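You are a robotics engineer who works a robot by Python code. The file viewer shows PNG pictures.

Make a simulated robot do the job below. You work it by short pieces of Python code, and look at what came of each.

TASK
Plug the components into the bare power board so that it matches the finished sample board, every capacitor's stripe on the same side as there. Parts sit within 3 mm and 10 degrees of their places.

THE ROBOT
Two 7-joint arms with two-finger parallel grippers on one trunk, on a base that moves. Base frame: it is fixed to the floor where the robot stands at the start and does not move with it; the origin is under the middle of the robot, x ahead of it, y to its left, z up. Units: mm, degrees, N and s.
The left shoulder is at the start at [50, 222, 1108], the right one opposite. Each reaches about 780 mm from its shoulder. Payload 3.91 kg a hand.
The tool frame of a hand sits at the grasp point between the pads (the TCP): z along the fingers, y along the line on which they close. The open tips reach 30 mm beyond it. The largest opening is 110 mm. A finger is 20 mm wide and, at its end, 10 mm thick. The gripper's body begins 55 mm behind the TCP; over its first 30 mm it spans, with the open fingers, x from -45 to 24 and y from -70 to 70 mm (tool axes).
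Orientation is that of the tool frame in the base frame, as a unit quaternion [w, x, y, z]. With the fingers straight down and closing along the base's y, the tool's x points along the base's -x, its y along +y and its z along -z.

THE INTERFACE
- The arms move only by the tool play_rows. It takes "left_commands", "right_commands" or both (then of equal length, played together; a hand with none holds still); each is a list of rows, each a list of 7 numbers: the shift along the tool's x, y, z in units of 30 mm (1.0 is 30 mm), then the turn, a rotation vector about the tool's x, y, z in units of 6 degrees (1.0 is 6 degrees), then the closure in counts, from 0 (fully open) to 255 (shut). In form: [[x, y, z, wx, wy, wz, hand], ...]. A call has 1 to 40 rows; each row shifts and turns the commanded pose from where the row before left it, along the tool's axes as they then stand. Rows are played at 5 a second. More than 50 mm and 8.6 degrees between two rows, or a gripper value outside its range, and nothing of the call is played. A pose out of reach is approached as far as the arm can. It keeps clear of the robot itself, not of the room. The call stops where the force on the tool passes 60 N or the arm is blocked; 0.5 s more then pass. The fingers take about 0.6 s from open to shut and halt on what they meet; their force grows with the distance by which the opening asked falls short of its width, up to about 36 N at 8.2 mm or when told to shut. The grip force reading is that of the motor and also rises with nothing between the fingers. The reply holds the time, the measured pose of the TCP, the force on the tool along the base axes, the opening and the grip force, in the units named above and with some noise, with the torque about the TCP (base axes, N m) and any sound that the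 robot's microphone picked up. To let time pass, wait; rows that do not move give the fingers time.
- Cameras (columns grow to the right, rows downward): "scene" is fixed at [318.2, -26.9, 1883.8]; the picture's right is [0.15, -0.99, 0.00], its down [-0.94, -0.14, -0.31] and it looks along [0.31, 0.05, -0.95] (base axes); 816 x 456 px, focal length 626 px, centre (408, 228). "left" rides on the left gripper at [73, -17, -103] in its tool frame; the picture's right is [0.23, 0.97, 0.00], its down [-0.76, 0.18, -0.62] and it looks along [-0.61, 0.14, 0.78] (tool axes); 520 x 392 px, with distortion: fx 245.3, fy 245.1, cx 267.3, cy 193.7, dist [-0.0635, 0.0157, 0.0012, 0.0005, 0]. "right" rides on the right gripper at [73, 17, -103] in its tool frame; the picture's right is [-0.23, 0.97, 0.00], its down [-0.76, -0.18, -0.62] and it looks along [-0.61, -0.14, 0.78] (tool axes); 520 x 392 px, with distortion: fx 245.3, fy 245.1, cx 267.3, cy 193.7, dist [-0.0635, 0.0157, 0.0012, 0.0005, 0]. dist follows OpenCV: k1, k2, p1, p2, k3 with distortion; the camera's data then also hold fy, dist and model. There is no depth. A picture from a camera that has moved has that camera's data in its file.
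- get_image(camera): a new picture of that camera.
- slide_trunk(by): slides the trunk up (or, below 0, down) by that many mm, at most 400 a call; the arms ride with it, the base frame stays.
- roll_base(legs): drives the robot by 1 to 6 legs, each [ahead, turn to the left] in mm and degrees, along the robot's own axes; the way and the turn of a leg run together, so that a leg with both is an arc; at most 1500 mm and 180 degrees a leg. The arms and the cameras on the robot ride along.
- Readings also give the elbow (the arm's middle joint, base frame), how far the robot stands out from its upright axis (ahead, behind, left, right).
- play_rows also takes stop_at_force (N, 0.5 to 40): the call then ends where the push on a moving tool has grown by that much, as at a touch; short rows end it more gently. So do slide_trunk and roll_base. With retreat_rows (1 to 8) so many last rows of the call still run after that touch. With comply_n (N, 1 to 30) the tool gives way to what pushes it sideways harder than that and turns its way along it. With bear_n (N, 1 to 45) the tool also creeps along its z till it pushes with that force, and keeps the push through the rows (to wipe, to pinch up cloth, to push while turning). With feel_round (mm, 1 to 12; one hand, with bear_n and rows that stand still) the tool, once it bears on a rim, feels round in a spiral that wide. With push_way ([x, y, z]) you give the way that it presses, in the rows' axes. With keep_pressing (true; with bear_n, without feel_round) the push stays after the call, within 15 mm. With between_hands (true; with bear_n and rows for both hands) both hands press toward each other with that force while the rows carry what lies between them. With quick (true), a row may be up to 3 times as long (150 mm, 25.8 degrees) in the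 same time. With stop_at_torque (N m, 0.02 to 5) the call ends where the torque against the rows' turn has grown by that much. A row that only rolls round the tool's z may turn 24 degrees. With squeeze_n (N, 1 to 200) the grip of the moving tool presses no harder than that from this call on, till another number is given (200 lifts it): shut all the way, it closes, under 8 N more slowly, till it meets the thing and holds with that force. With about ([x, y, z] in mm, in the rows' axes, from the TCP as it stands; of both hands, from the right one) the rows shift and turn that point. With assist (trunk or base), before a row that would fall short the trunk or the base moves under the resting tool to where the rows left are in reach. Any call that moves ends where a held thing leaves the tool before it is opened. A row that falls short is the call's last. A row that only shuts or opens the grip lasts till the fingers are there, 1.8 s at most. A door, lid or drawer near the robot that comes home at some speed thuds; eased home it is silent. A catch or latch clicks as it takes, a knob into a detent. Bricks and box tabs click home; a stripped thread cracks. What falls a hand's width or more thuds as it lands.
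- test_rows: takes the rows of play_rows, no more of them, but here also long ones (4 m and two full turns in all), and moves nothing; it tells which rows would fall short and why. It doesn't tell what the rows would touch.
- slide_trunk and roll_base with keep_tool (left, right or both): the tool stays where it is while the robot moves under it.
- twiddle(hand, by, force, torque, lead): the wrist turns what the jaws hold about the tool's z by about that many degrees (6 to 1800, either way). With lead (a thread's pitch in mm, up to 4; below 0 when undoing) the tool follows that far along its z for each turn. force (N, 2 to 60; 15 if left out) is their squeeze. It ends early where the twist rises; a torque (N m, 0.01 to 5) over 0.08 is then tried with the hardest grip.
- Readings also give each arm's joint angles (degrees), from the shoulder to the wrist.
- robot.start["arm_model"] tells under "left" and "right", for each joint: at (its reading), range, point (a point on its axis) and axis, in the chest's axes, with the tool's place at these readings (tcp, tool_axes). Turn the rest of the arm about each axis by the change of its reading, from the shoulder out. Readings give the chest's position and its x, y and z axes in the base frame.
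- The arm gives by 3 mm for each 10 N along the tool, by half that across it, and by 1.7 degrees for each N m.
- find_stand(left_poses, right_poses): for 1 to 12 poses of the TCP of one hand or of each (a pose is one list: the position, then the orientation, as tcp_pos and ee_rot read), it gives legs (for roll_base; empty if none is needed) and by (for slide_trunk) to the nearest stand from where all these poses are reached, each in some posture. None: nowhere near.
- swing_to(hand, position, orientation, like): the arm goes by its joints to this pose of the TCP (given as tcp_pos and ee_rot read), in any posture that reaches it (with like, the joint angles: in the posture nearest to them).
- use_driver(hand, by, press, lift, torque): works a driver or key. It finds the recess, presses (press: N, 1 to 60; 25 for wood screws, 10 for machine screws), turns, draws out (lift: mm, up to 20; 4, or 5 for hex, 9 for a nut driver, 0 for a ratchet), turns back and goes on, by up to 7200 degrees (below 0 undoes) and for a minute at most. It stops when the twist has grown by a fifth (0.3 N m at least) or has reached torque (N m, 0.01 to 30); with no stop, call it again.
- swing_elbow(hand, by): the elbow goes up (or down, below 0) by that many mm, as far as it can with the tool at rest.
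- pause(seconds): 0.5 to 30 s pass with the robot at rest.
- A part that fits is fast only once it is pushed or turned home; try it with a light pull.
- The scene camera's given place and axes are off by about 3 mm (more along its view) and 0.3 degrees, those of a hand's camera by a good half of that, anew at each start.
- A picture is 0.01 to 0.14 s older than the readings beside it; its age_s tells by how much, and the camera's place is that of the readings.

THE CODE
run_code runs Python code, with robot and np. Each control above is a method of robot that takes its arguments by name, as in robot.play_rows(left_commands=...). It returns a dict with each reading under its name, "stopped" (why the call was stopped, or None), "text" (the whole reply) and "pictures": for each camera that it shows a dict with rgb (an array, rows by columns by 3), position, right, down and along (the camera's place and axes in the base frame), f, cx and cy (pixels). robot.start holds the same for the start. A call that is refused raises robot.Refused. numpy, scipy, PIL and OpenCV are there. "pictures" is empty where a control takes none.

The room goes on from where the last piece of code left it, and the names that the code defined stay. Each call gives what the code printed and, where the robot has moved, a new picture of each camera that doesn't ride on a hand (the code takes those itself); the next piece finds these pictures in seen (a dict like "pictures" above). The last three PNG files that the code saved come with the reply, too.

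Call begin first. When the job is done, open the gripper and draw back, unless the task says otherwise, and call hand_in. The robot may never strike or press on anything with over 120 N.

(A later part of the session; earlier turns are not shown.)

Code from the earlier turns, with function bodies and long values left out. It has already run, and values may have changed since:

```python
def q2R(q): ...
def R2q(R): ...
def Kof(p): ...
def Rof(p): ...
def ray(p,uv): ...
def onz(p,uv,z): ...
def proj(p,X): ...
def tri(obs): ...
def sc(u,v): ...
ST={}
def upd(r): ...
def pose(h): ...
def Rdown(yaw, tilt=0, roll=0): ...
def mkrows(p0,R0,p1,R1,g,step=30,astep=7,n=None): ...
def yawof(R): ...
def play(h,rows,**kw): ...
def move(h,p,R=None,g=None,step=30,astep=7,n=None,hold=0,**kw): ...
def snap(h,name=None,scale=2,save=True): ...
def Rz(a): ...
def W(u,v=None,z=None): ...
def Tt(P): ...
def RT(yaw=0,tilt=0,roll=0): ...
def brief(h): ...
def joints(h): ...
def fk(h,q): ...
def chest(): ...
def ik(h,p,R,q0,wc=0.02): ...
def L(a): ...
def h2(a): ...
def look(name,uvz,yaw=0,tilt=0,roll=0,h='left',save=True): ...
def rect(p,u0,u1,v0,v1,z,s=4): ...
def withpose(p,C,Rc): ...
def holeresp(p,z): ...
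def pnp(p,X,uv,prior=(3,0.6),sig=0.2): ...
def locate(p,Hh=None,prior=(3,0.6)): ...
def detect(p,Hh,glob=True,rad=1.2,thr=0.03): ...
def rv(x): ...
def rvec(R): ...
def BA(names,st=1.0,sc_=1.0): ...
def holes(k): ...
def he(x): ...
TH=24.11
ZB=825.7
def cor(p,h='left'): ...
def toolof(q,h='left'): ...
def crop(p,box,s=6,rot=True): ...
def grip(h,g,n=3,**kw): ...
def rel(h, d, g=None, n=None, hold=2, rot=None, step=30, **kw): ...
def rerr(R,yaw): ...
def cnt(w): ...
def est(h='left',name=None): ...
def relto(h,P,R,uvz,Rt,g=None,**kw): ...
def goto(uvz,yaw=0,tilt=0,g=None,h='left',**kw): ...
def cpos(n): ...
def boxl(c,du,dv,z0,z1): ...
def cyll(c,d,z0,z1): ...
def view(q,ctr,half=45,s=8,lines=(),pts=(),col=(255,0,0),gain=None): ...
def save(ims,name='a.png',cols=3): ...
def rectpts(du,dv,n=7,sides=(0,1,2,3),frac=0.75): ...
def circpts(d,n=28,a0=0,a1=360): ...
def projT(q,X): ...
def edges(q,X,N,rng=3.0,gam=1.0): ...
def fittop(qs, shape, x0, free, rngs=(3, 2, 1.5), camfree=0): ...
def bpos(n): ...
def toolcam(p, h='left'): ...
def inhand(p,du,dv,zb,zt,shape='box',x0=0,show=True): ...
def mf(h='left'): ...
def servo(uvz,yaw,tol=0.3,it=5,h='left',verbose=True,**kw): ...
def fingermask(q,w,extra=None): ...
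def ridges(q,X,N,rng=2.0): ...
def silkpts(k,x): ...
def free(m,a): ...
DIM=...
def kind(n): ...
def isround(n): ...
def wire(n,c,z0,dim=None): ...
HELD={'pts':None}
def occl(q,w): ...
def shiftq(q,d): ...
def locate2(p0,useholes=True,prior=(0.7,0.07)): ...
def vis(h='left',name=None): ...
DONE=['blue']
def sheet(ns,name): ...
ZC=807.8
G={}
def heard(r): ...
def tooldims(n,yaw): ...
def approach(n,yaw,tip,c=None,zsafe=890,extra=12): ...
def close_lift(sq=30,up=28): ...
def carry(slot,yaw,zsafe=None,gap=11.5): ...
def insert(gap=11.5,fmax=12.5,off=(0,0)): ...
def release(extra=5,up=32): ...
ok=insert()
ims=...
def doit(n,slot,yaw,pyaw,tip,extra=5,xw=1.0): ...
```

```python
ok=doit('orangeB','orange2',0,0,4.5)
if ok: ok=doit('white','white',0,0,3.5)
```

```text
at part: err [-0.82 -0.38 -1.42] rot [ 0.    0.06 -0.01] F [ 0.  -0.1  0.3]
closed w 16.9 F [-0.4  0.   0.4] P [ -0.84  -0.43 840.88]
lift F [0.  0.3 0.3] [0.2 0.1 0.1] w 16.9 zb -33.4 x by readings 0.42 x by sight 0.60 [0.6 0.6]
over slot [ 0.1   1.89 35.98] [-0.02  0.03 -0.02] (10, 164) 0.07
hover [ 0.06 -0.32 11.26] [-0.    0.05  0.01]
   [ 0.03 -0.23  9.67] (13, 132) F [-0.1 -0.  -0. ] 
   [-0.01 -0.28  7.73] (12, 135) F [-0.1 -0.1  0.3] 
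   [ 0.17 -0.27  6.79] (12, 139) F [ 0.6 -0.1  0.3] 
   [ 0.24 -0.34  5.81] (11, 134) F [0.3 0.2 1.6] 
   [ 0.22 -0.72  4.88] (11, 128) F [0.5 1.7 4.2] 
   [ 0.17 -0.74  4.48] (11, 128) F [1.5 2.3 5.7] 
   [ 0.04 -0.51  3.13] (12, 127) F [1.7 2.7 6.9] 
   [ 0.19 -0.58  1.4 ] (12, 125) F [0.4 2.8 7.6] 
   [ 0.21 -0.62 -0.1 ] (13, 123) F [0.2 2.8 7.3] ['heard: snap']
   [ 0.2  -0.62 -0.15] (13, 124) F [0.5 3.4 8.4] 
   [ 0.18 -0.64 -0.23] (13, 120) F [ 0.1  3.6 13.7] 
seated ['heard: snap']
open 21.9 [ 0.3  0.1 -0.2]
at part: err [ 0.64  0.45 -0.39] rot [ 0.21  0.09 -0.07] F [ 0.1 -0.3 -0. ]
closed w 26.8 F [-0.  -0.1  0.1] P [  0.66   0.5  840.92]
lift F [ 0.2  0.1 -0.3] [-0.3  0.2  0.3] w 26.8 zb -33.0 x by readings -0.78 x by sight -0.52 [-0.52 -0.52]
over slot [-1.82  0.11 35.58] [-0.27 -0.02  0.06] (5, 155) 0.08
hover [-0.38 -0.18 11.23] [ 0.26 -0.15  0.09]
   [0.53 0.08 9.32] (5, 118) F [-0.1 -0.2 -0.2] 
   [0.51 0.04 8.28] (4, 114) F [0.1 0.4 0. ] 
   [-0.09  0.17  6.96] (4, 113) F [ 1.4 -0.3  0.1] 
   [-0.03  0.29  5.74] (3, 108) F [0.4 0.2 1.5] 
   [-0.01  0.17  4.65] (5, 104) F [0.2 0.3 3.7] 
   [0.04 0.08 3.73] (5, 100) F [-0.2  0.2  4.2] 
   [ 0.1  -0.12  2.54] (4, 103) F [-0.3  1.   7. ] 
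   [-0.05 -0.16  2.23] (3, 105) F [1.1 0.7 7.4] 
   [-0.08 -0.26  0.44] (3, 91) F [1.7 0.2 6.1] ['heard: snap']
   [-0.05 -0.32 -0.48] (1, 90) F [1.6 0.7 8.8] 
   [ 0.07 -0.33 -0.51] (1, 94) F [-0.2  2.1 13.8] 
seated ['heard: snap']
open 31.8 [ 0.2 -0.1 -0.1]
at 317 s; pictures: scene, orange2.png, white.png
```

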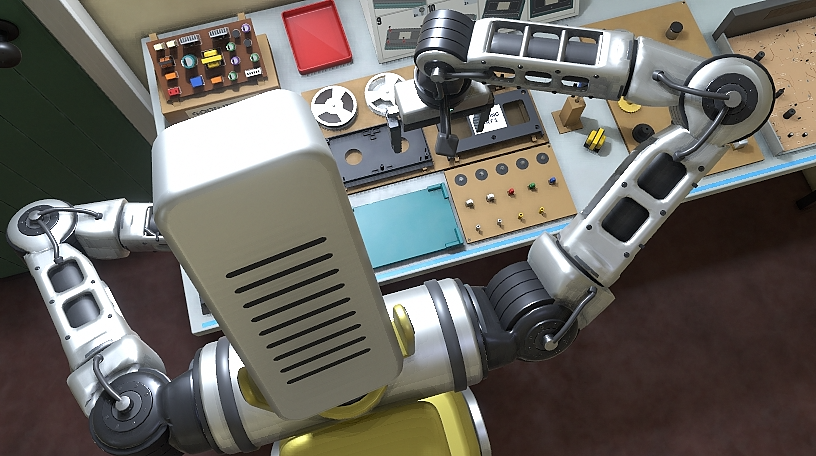

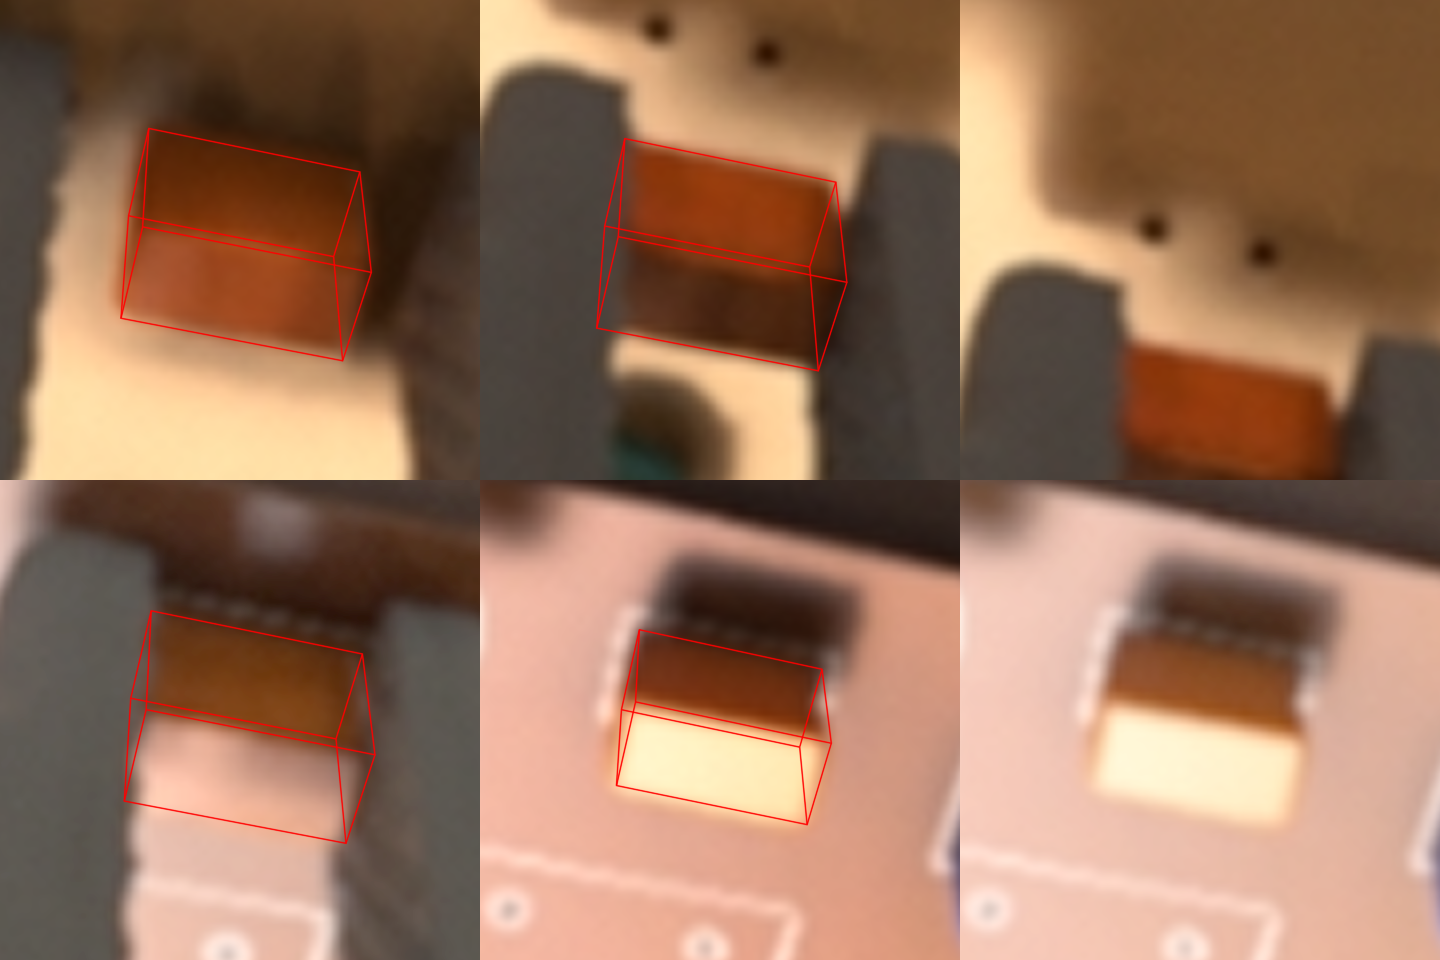

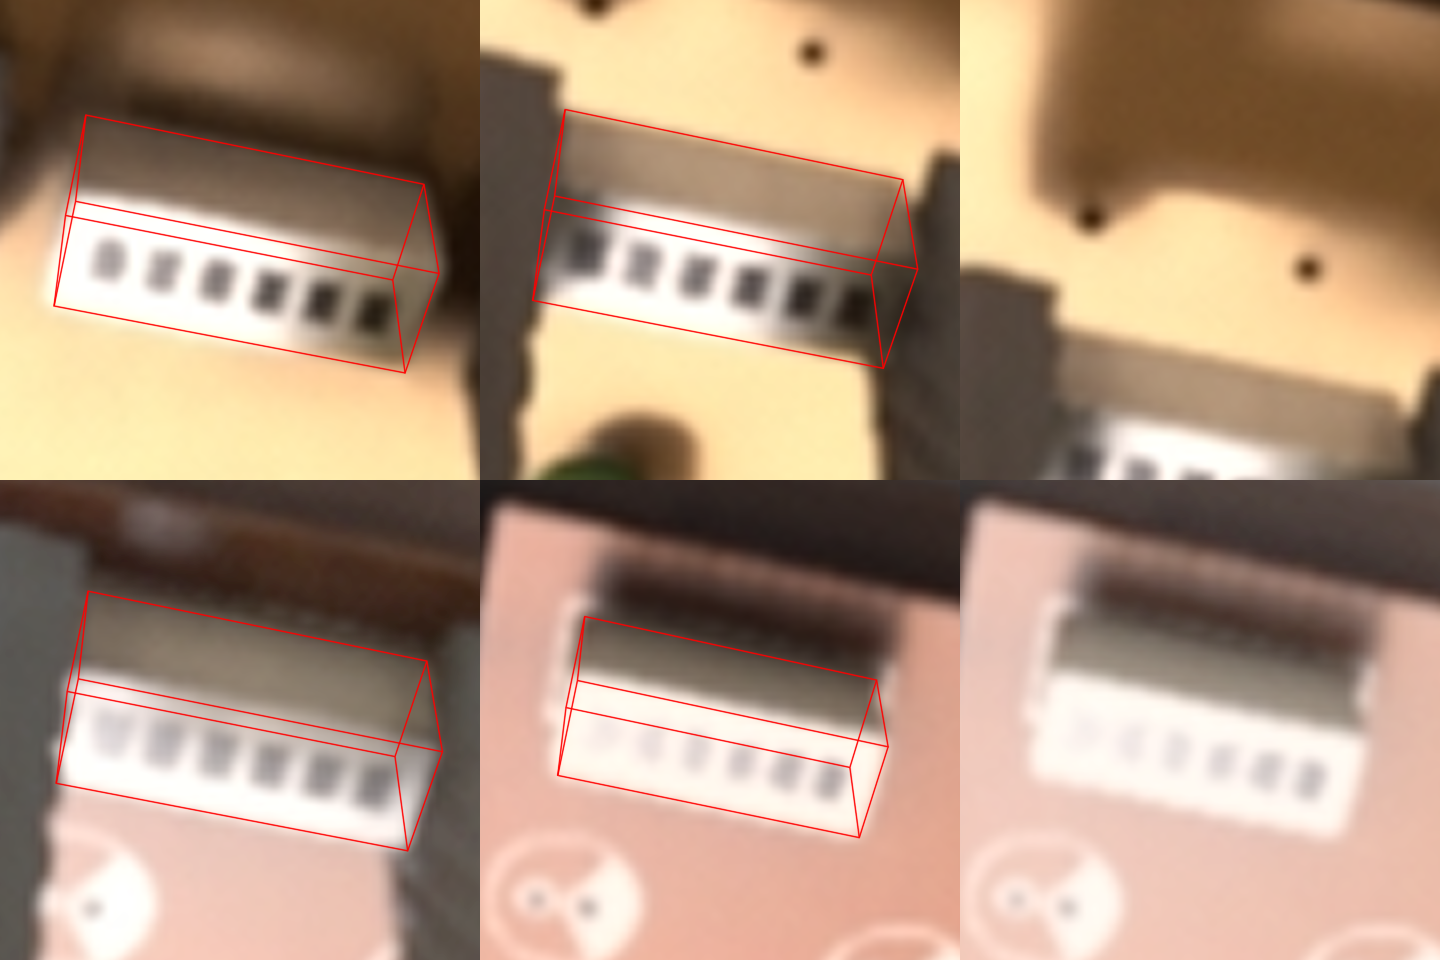

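```python
def curyaw(h='left'):
    y=yawof(pose(h)[1])-TH
    y=(y+180)%360-180
    return y-360 if y>120 else y
_goto=goto
def goto(uvz,yaw=0,tilt=0,g=None,h='left',**kw):
    y0=curyaw(h)
    if abs(y0-yaw)>130:
        P=Tt(pose(h)[0]); _goto((P+np.array(uvz))/2,(y0+yaw)/2,tilt,g,h,hold=0)
    return _goto(uvz,yaw,tilt,g,h,**kw)
approach('purpleA',0,4.5); save(close_lift())
```

```text
at part: err [1.21 0.34 0.38] rot [ 0.18 -0.32 -0.02] F [ 0.5  0.1 -0.3]
closed w 11.4 F [ 0.5 -0.1 -0.3] P [  1.21   0.33 842.68]
lift F [ 0.1 -0.2  0.3] [-0.1 -0.4  0.2] w 11.4 zb -34.6 x by readings -0.49 x by sight -0.57 [-0.75 -0.39]
at 326 s; pictures: scene, a.png
```

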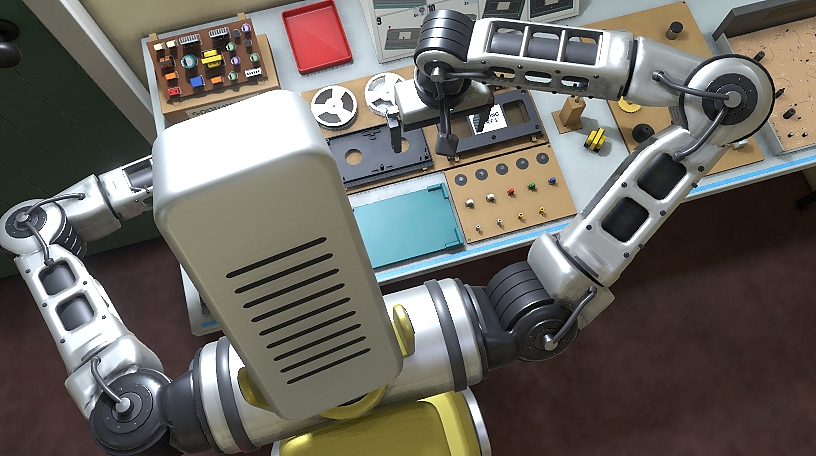

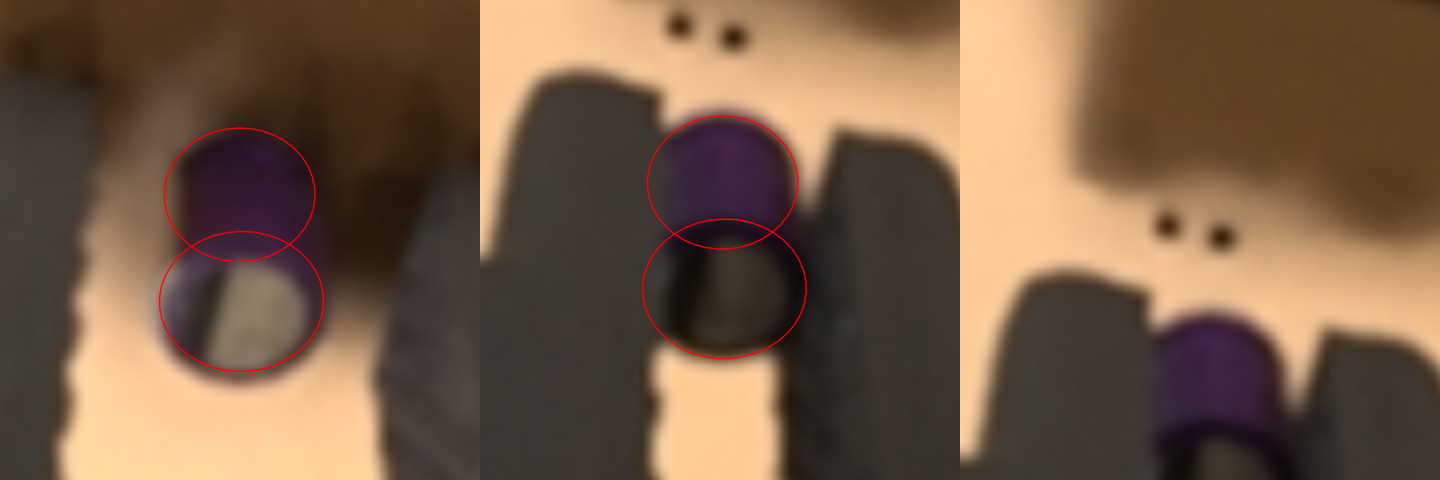

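```python
def finish(slot,pyaw,extra=5,ims=[]):
    q=carry(slot,pyaw); dx,dy,hh=G['dims']
    x,o,im=inhand(q,dx,dy,G['zb'],G['zb']+hh,'cyl' if isround(slot) else 'box',x0=G['x']); print('in hand now',x,o,ST['left_joint angles'])
    ok=insert()
    ims=list(ims)+[im,view(G['qi'],(*bpos(slot),ZB+hh/2),30,8,wire(slot,bpos(slot),ZB),gain=.7)]
    if ok: ims+=release(extra)
    save(ims,slot+'.png',4 if len(ims)==4 else 3); return ok
finish('purple1',-180)
```

```text
over slot [ 0.57 -0.56 36.79] [ 0.13 -0.01  0.14] (24, 300) 0.07
in hand now -0.8261470191781817 [-1.01 -0.64] [86.7, 24.2, -102.4, 114.9, 81.5, -79.0, -87.9]
hover [-0.08 -0.12 11.06] [0.12 0.02 0.2 ]
   [-0.12 -0.14 10.11] (22, 270) F [0.2 0.2 0.5] 
   [-0.18 -0.18  9.01] (20, 271) F [-0.1 -0.4  0. ] 
   [-0.22 -0.22  8.  ] (20, 269) F [-0.2  0.1 -0. ] 
   [-0.1   0.3   6.89] (20, 266) F [0.2 0.1 0.6] 
   [-0.14  0.15  5.53] (20, 260) F [-0.1 -0.1  2.7] 
   [-0.14  0.06  5.05] (20, 261) F [0.3 0.5 4.2] 
   [-0.19 -0.06  4.  ] (20, 252) F [0.1 0.4 5.2] 
   [-0.14 -0.23  2.97] (19, 243) F [-0.5  0.6  7.8] 
   [-0.12 -0.38  1.2 ] (19, 243) F [0.  0.4 5.9] ['heard: snap']
   [-0.05 -0.47  0.28] (19, 242) F [0.2 1.  8.5] 
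   [-0.04 -0.37  0.26] (19, 243) F [-0.7 -0.7 10. ] 
   [ 0.05 -0.54  0.18] (19, 243) F [-2.3  2.3 13.2] 
seated ['heard: snap']
open 16.4 [ 0.1 -0.3 -0.1]
at 355 s; pictures: scene, purple1.png
```

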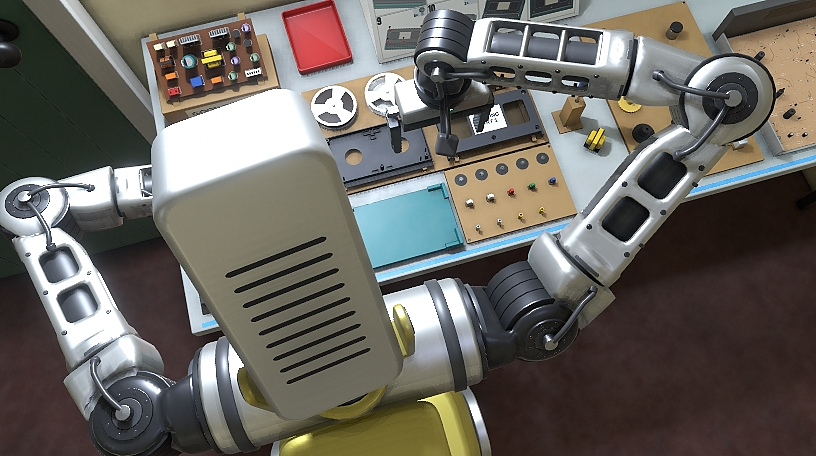

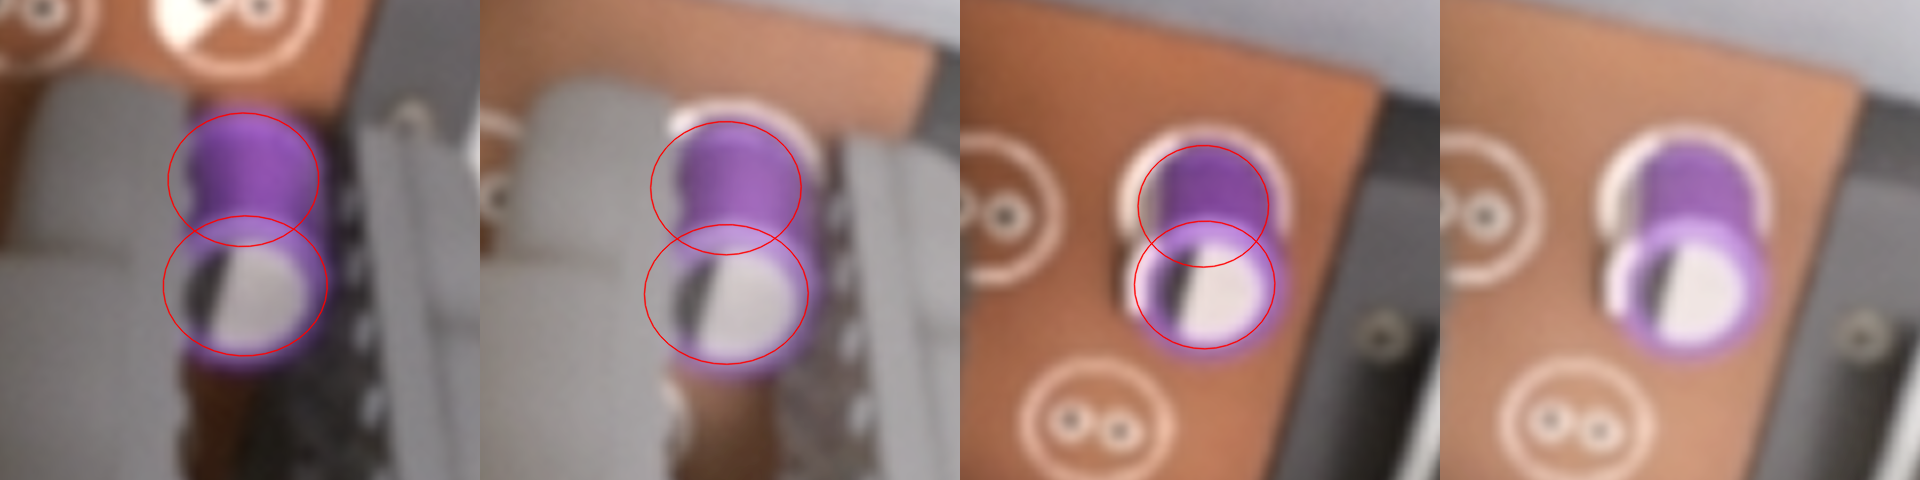

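```python
approach('indA',-90,4.0); ims=close_lift(); save(ims)
```

```text
at part: err [ 0.07 -0.96 -0.42] rot [-0.1   0.1   0.05] F [-0.1  0.  -0.7]
closed w 10.6 F [ 0.2  0.3 -0.2] P [  0.07  -0.96 841.33]
lift F [ 0.   0.  -0.6] [0.3 0.2 0.2] w 10.6 zb -33.9 x by readings -0.66 x by sight -0.37 [-0.75 -0.  ]
at 364 s; pictures: scene, a.png
```

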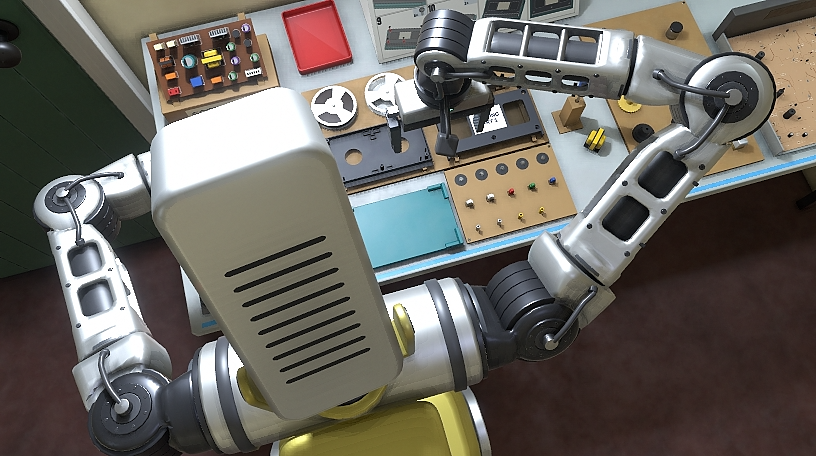

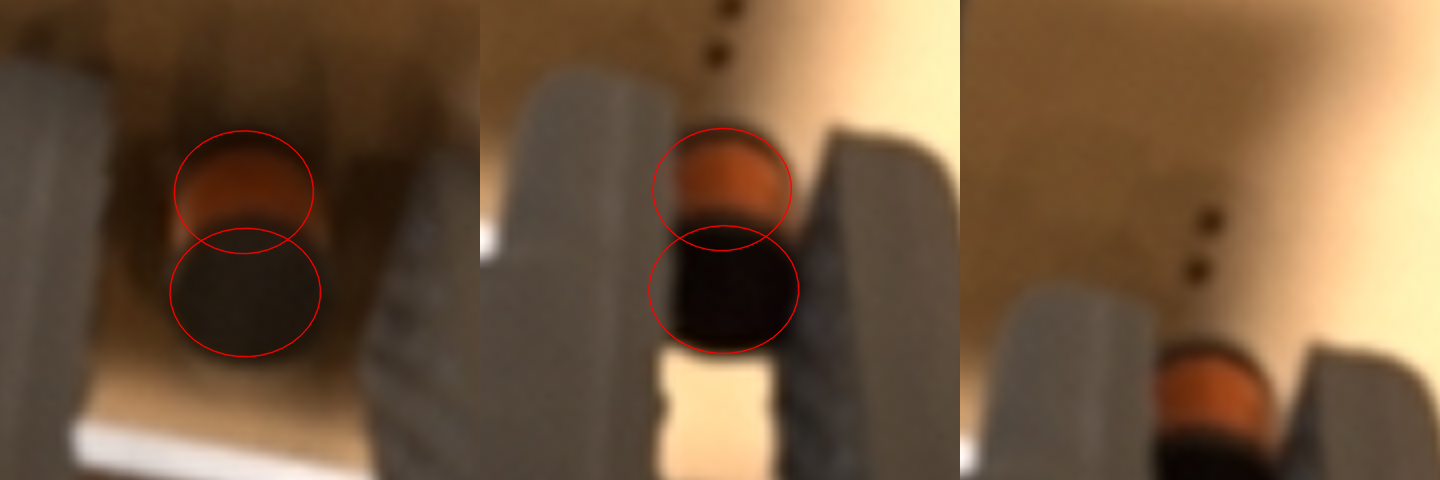

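```python
ok=finish('ind1',-90)
if ok: ok=doit('indB','ind2',0,0,4.0)
```

```text
over slot [-1.13 -0.39 36.33] [ 0.2  -0.23  0.08] (20, 161) 0.05
in hand now -0.33852580945388205 [-0.7   0.03] [82.2, 28.8, -98.9, 118.5, 77.7, -82.5, 1.2]
hover [ 0.43 -0.12 10.89] [-0.11  0.13  0.05]
   [ 0.37 -0.13  9.84] (16, 159) F [-0.1  0.3 -0.1] 
   [ 0.43 -0.1   7.63] (16, 160) F [-0.   0.  -0.2] 
   [-0.05  0.14  6.78] (16, 159) F [ 1.9 -0.3  0.1] 
   [0.01 0.13 5.34] (16, 159) F [ 0.9 -0.   2.2] 
   [ 0.02 -0.38  4.92] (16, 160) F [0.7 1.1 2.7] 
   [ 0.04 -0.53  4.35] (16, 156) F [0.4 0.8 4.4] 
   [ 0.   -0.59  3.54] (16, 159) F [0.1 1.3 5.6] 
   [ 0.05 -0.47  2.31] (16, 160) F [-0.3  0.2  8. ] 
   [ 0.09 -0.29 -0.11] (16, 155) F [-0.4 -0.6  6.2] ['heard: snap']
   [ 0.09 -0.28 -0.12] (16, 157) F [-0.3 -0.   7.1] 
   [-0.02 -0.39 -0.23] (16, 156) F [ 1.2  1.3 11.8] 
   [ 0.   -0.56 -0.65] (16, 156) F [ 0.8  1.9 13.6] 
seated ['heard: snap']
open 15.9 [ 0.2  0.1 -0.1]
at part: err [-1.13 -0.51  0.13] rot [ 0.14 -0.05  0.01] F [-0.1 -0.1 -0.3]
closed w 10.2 F [ 0.2  0.  -0.4] P [ -1.15  -0.55 841.88]
lift F [ 0.1 -0.1 -0.1] [ 0.2 -0.2  0.2] w 10.2 zb -34.0 x by readings 0.95 x by sight 1.24 [0.87 1.6 ]
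over slot [-1.63  1.71 35.43] [-0.09  0.47  0.05] (17, 231) 0.06
hover [ 0.25 -0.18 11.16] [ 0.1  -0.07  0.28]
   [ 0.26 -0.26  9.63] (18, 222) F [ 0.  -0.2  0. ] 
   [ 0.21 -0.31  7.6 ] (15, 227) F [ 0.1  0.2 -0.1] 
   [ 0.34 -0.3   6.61] (16, 224) F [0.2 0.3 0.4] 
   [ 0.4  -0.37  5.86] (19, 227) F [ 0.4 -0.   0.7] 
   [ 0.4  -0.41  4.48] (20, 220) F [-0.4 -0.   3. ] 
   [ 0.41 -0.47  4.  ] (19, 224) F [-0.4  0.6  4.3] 
   [ 0.4  -0.37  3.02] (20, 224) F [-0.4  0.9  5.5] 
   [ 0.41 -0.37  2.51] (18, 227) F [-0.7  1.   6.7] 
   [ 0.42 -0.38  1.69] (20, 229) F [-0.7  1.3  8.4] 
   [ 0.44 -0.38 -0.67] (15, 220) F [-0.8  1.   6.8] ['heard: snap']
   [ 0.3  -0.34 -0.71] (15, 220) F [ 0.9  1.1 10.1] 
   [ 0.56 -0.41 -0.92] (15, 225) F [-0.5  2.1 12.6] 
seated ['heard: snap']
open 16.7 [-0.  -0.2  0.2]
at 425 s; pictures: scene, ind1.png, ind2.png
```

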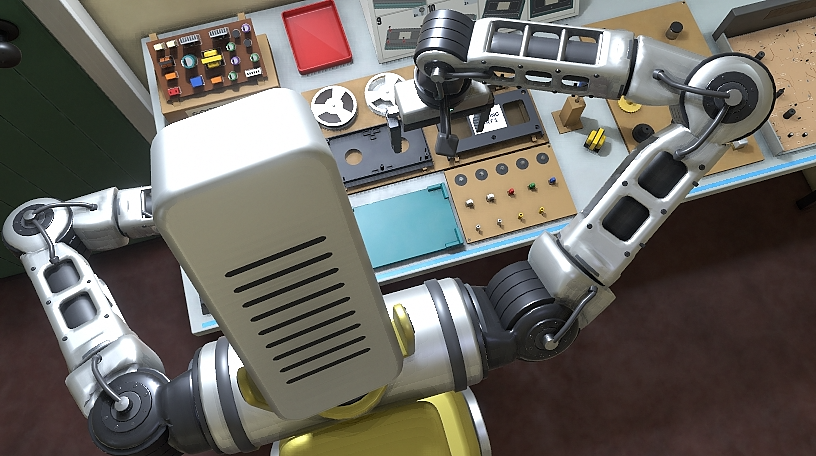

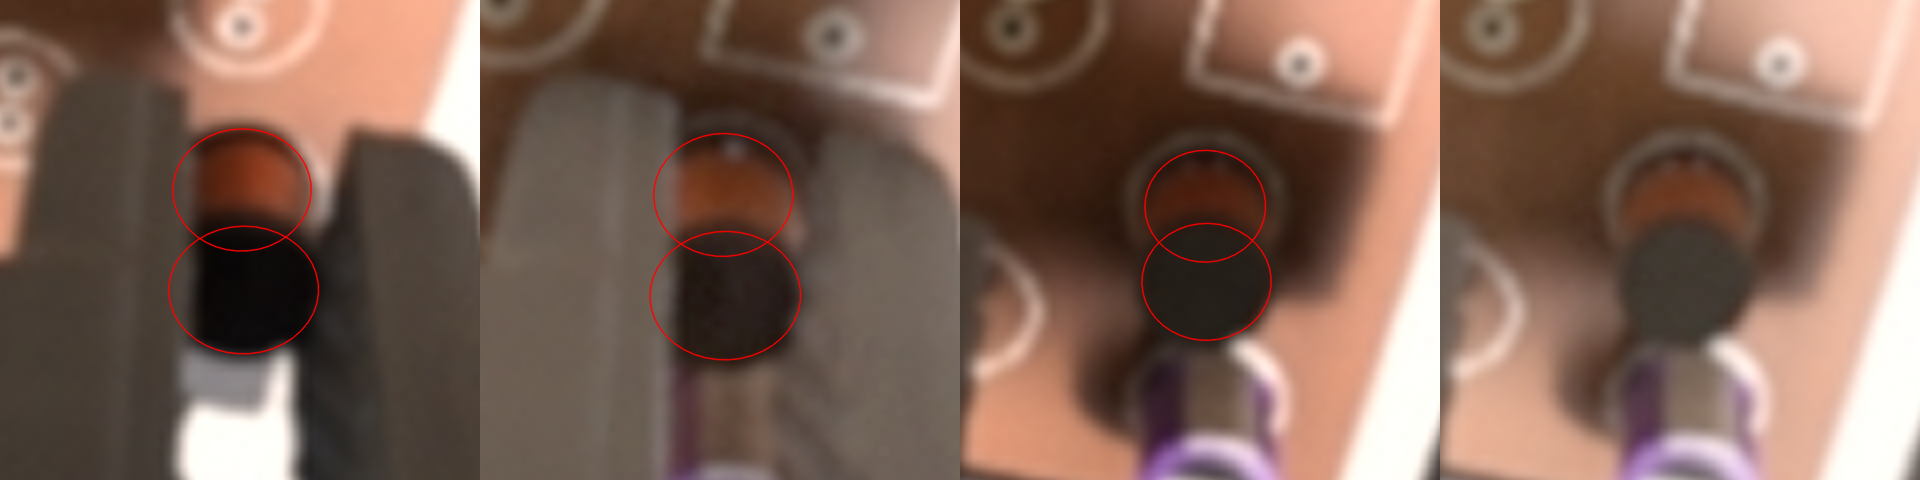

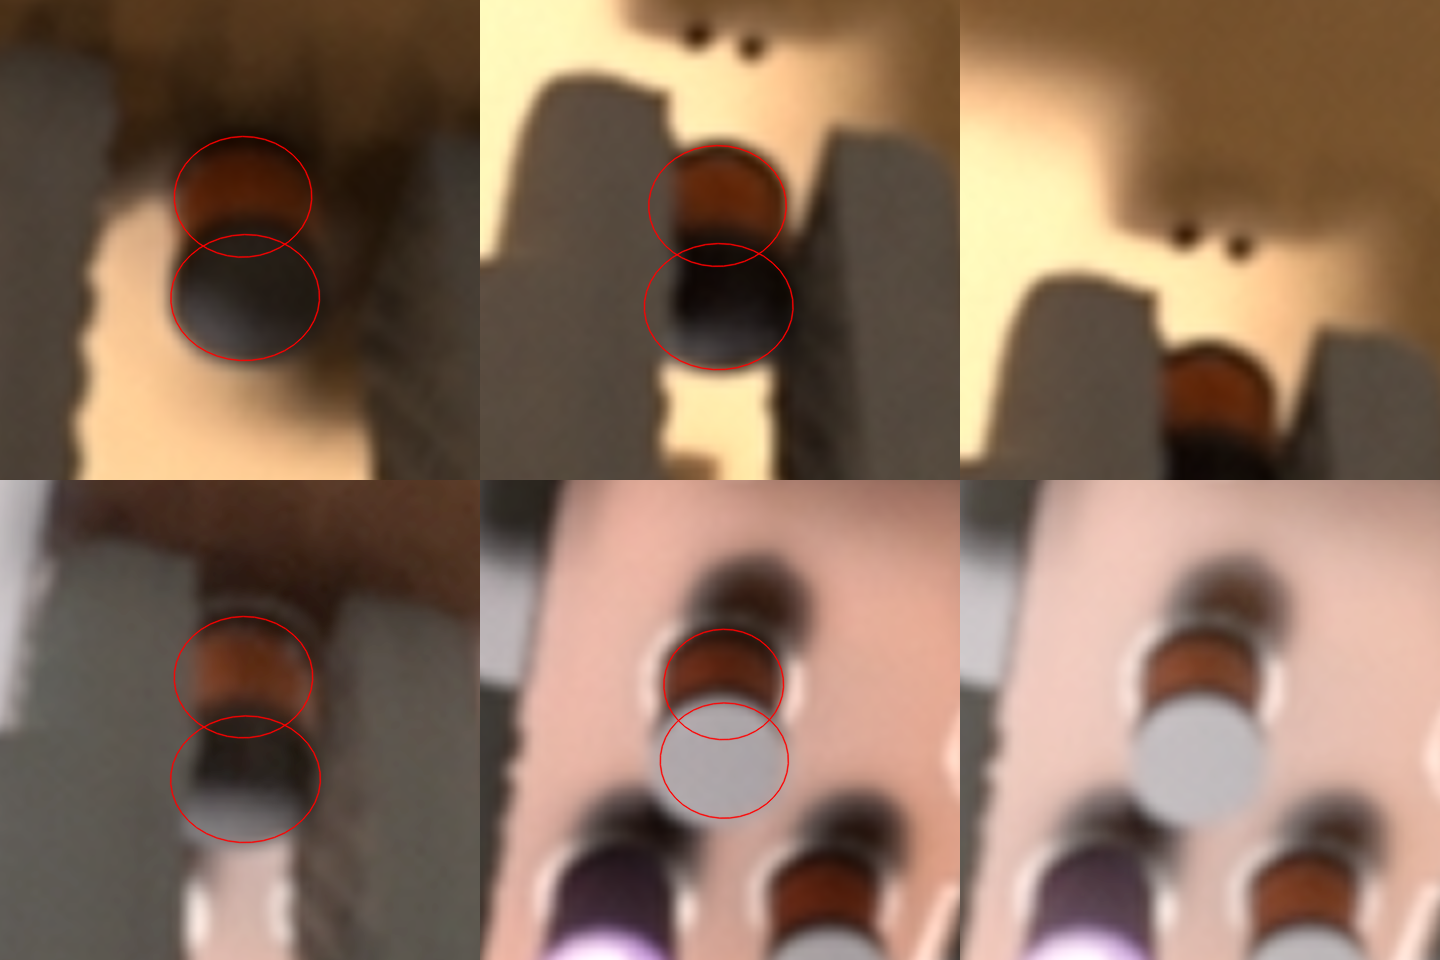

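```python
DIM.update({'red':(10,18,12),'orange':(9,18,15),'white':(10,28,13.5),'ind':(12,12,15),'purple':(13,13,16),'green':(13,13,21),'teal':(22,22,31),'cream':(9,13,24),'choke':(16,22,22),'hs':(16,30,32),'blue':(15,19,16),'trafo':(30,34,30)})
ok=doit('purpleB','purple2',0,-180,4.5,extra=4)
```

```text
at part: err [ 0.37 -0.81  0.31] rot [-0.31  0.27  0.22] F [ 0.2  0.1 -0.3]
closed w 11.5 F [-0.1  0.5  0.2] P [  0.37  -0.8  842.61]
lift F [-0.8  0.3 -0.6] [-0.1  0.3 -0.1] w 11.5 zb -34.7 x by readings -0.51 x by sight 0.29 [0.48 0.11]
over slot [-0.45 -0.29 36.79] [-0.23 -0.36  0.31] (23, 287) 0.06
hover [ 0.04 -0.11 11.34] [-0.08  0.04 -0.09]
   [-0.01 -0.11  9.35] (20, 286) F [-0.2  0.2  0. ] 
   [ 0.1  -0.08  7.84] (21, 280) F [-0.3 -0.1  0.2] 
   [0.09 0.48 6.53] (21, 286) F [-0.8 -0.1  1. ] 
   [0.03 0.37 5.7 ] (22, 284) F [-0.1 -0.1  1.9] 
   [ 0.   -0.12  4.68] (21, 285) F [0.3 0.5 3. ] 
   [-0.02 -0.16  4.38] (21, 286) F [0.1 0.1 5.2] 
   [-0.14 -0.18  3.5 ] (21, 283) F [ 1.5 -0.   5.8] 
   [-0.18 -0.28  2.48] (21, 279) F [1.2 0.3 8. ] 
   [-0.18 -0.34  0.52] (20, 282) F [1.1 0.3 6.2] ['heard: snap']
   [-0.12 -0.44 -0.16] (20, 282) F [-0.4  1.7  8.8] 
   [-0.14 -0.49 -0.23] (20, 281) F [-0.9  2.4 13. ] 
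seated ['heard: snap']
open 16.5 [ 0.2 -0.  -0. ]
at 462 s; pictures: scene, purple2.png
```

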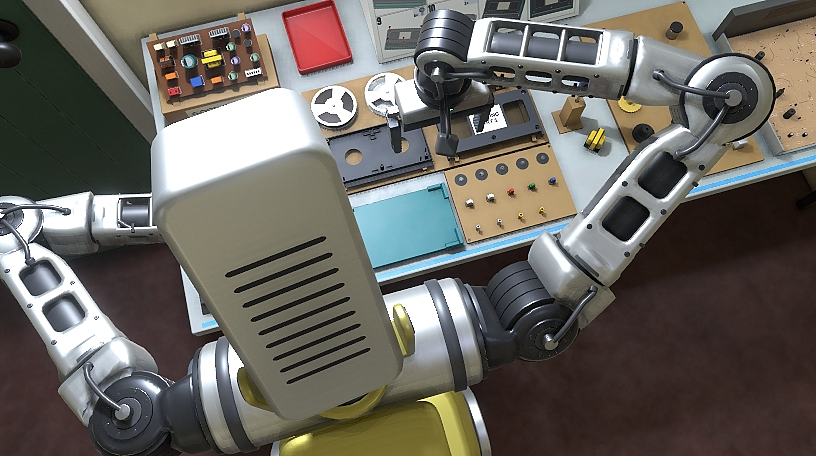

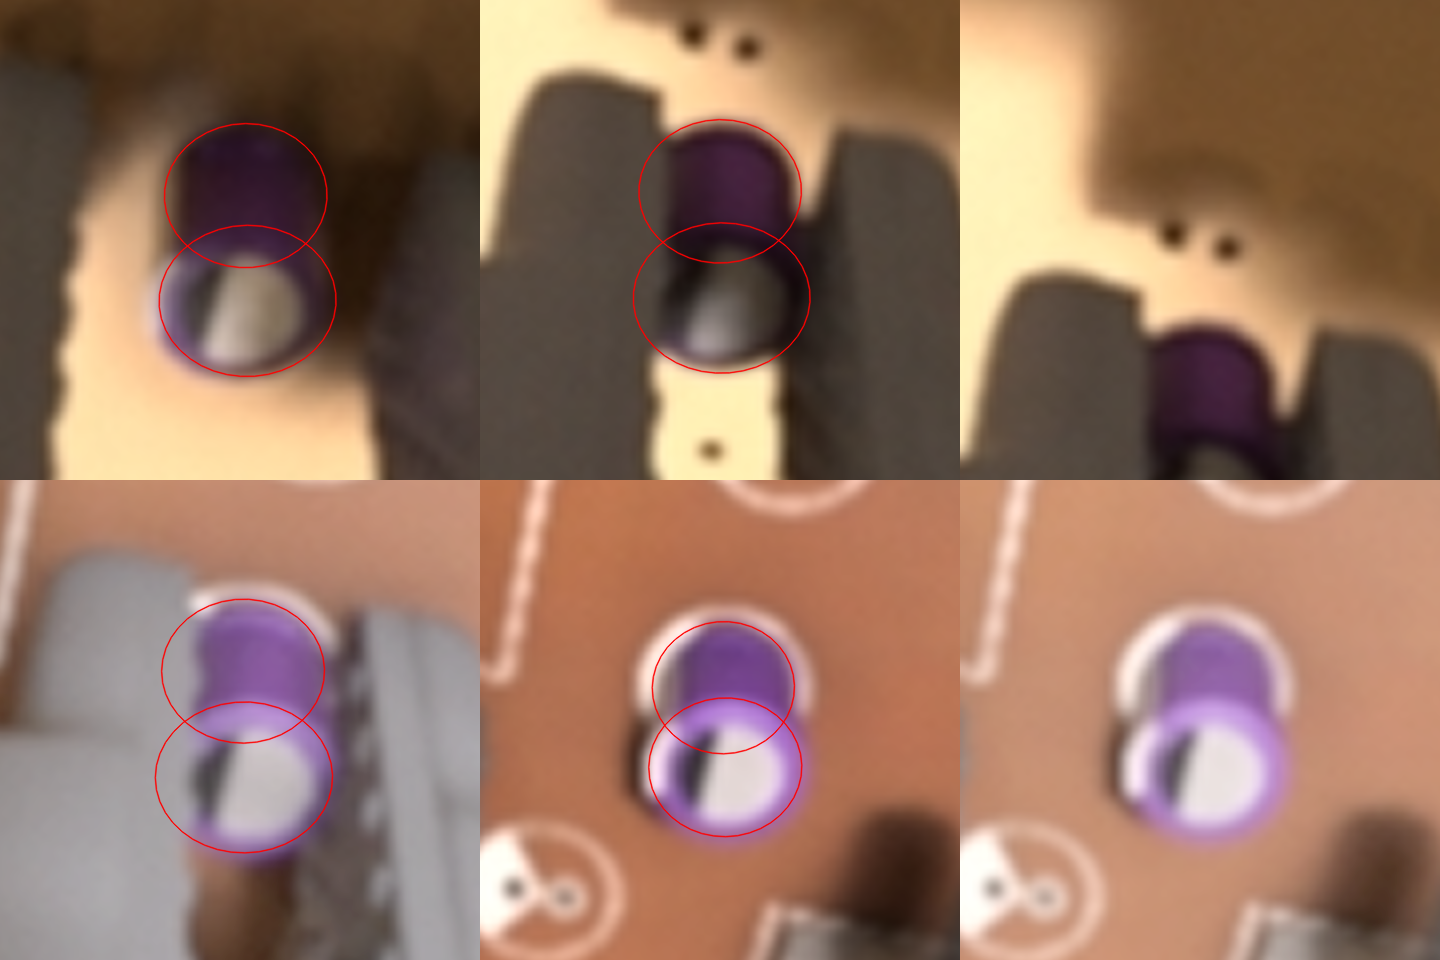

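```python
ok=doit('greenA','green1',0,0,9.5,extra=4)
if ok: ok=doit('greenB','green2',0,0,9.5,extra=4)
```

```text
at part: err [-0.61  0.47  0.32] rot [ 0.33  0.08 -0.11] F [ 0.3 -0.1 -0.2]
closed w 11.5 F [-0.2 -0.3  0.2] P [ -0.57   0.57 847.57]
lift F [-0.3  0.2 -0.1] [0.3 0.2 0.1] w 11.5 zb -39.4 x by readings 0.61 x by sight 0.19 [ 0.4  -0.03]
over slot [ 0.27 -0.71 34.9 ] [-0.19  0.08 -0.06] (13, 214) 0.07
hover [ 0.37 -0.02 11.03] [-0.14  0.14 -0.05]
   [ 0.35  0.02 10.02] (12, 205) F [-0.   0.1 -0.4] 
   [ 0.33 -0.02  9.  ] (12, 202) F [0.4 0.1 0. ] 
   [0.27 0.   7.94] (13, 200) F [-0.3  0.1  0. ] 
   [ 0.13 -0.04  7.13] (16, 197) F [-0.3  0.3  0.8] 
   [ 0.13 -0.1   5.84] (16, 194) F [-0.6 -0.1  2. ] 
   [ 0.15 -0.14  5.15] (16, 190) F [-0.   0.3  3.8] 
   [0.13 0.07 4.96] (17, 194) F [-0.7 -0.8  4.5] 
   [ 0.06 -0.15  3.32] (16, 196) F [-0.4  0.9  7.2] 
   [ 0.05 -0.17  1.76] (13, 200) F [-0.3  0.9  6.4] ['heard: snap']
   [ 0.02 -0.18  0.48] (12, 193) F [-0.6  1.6  7.4] 
   [ 0.16 -0.31  0.4 ] (13, 195) F [-2.4  2.3 13.1] 
seated ['heard: snap']
open 16.4 [-0.2 -0.1 -0.2]
at part: err [-0.35  0.65  0.06] rot [-0.09  0.1   0.12] F [-0.1  0.4  0.2]
closed w 11.1 F [-0.1  0.2  0.1] P [ -0.24   0.61 847.42]
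lift F [0.  0.3 0. ] [-0.1  0.3 -0.1] w 11.1 zb -40.0 x by readings -0.32 x by sight -0.05 [ 0.04 -0.14]
over slot [ 1.05 -1.21 39.1 ] [-0.13  0.06  0.22] (8, 184) 0.07
hover [ 0.36  0.34 11.57] [-0.16 -0.24 -0.06]
   [ 0.36  0.34 10.54] (8, 168) F [-0.  -0.2  0.2] 
   [ 0.2  -0.21  8.15] (9, 168) F [-0.1 -0.3 -0.1] 
   [ 0.29 -0.21  7.78] (7, 167) F [-0.1  0.3 -0.2] 
   [ 0.42 -0.2   6.69] (7, 175) F [ 0.3 -0.   0.2] 
   [ 0.46 -0.25  5.11] (7, 174) F [-0.1 -0.3  1.6] 
   [ 0.5  -0.26  3.83] (6, 176) F [-0.4  0.2  5.5] 
   [ 0.36 -0.13  2.91] (6, 171) F [1.4 0.2 5.9] 
   [ 0.54 -0.12  1.67] (7, 173) F [-0.   0.9  8.2] 
   [ 0.53 -0.18 -0.67] (8, 167) F [0.1 0.8 6.2] ['heard: snap']
   [ 0.56 -0.18 -0.77] (8, 167) F [0.1 1.  7.9] 
   [ 0.5  -0.4  -0.88] (9, 168) F [ 0.1  3.5 13.4] 
seated ['heard: snap']
open 16.6 [ 0.2 -0.1  0.2]
at 534 s; pictures: scene, green1.png, green2.png
```

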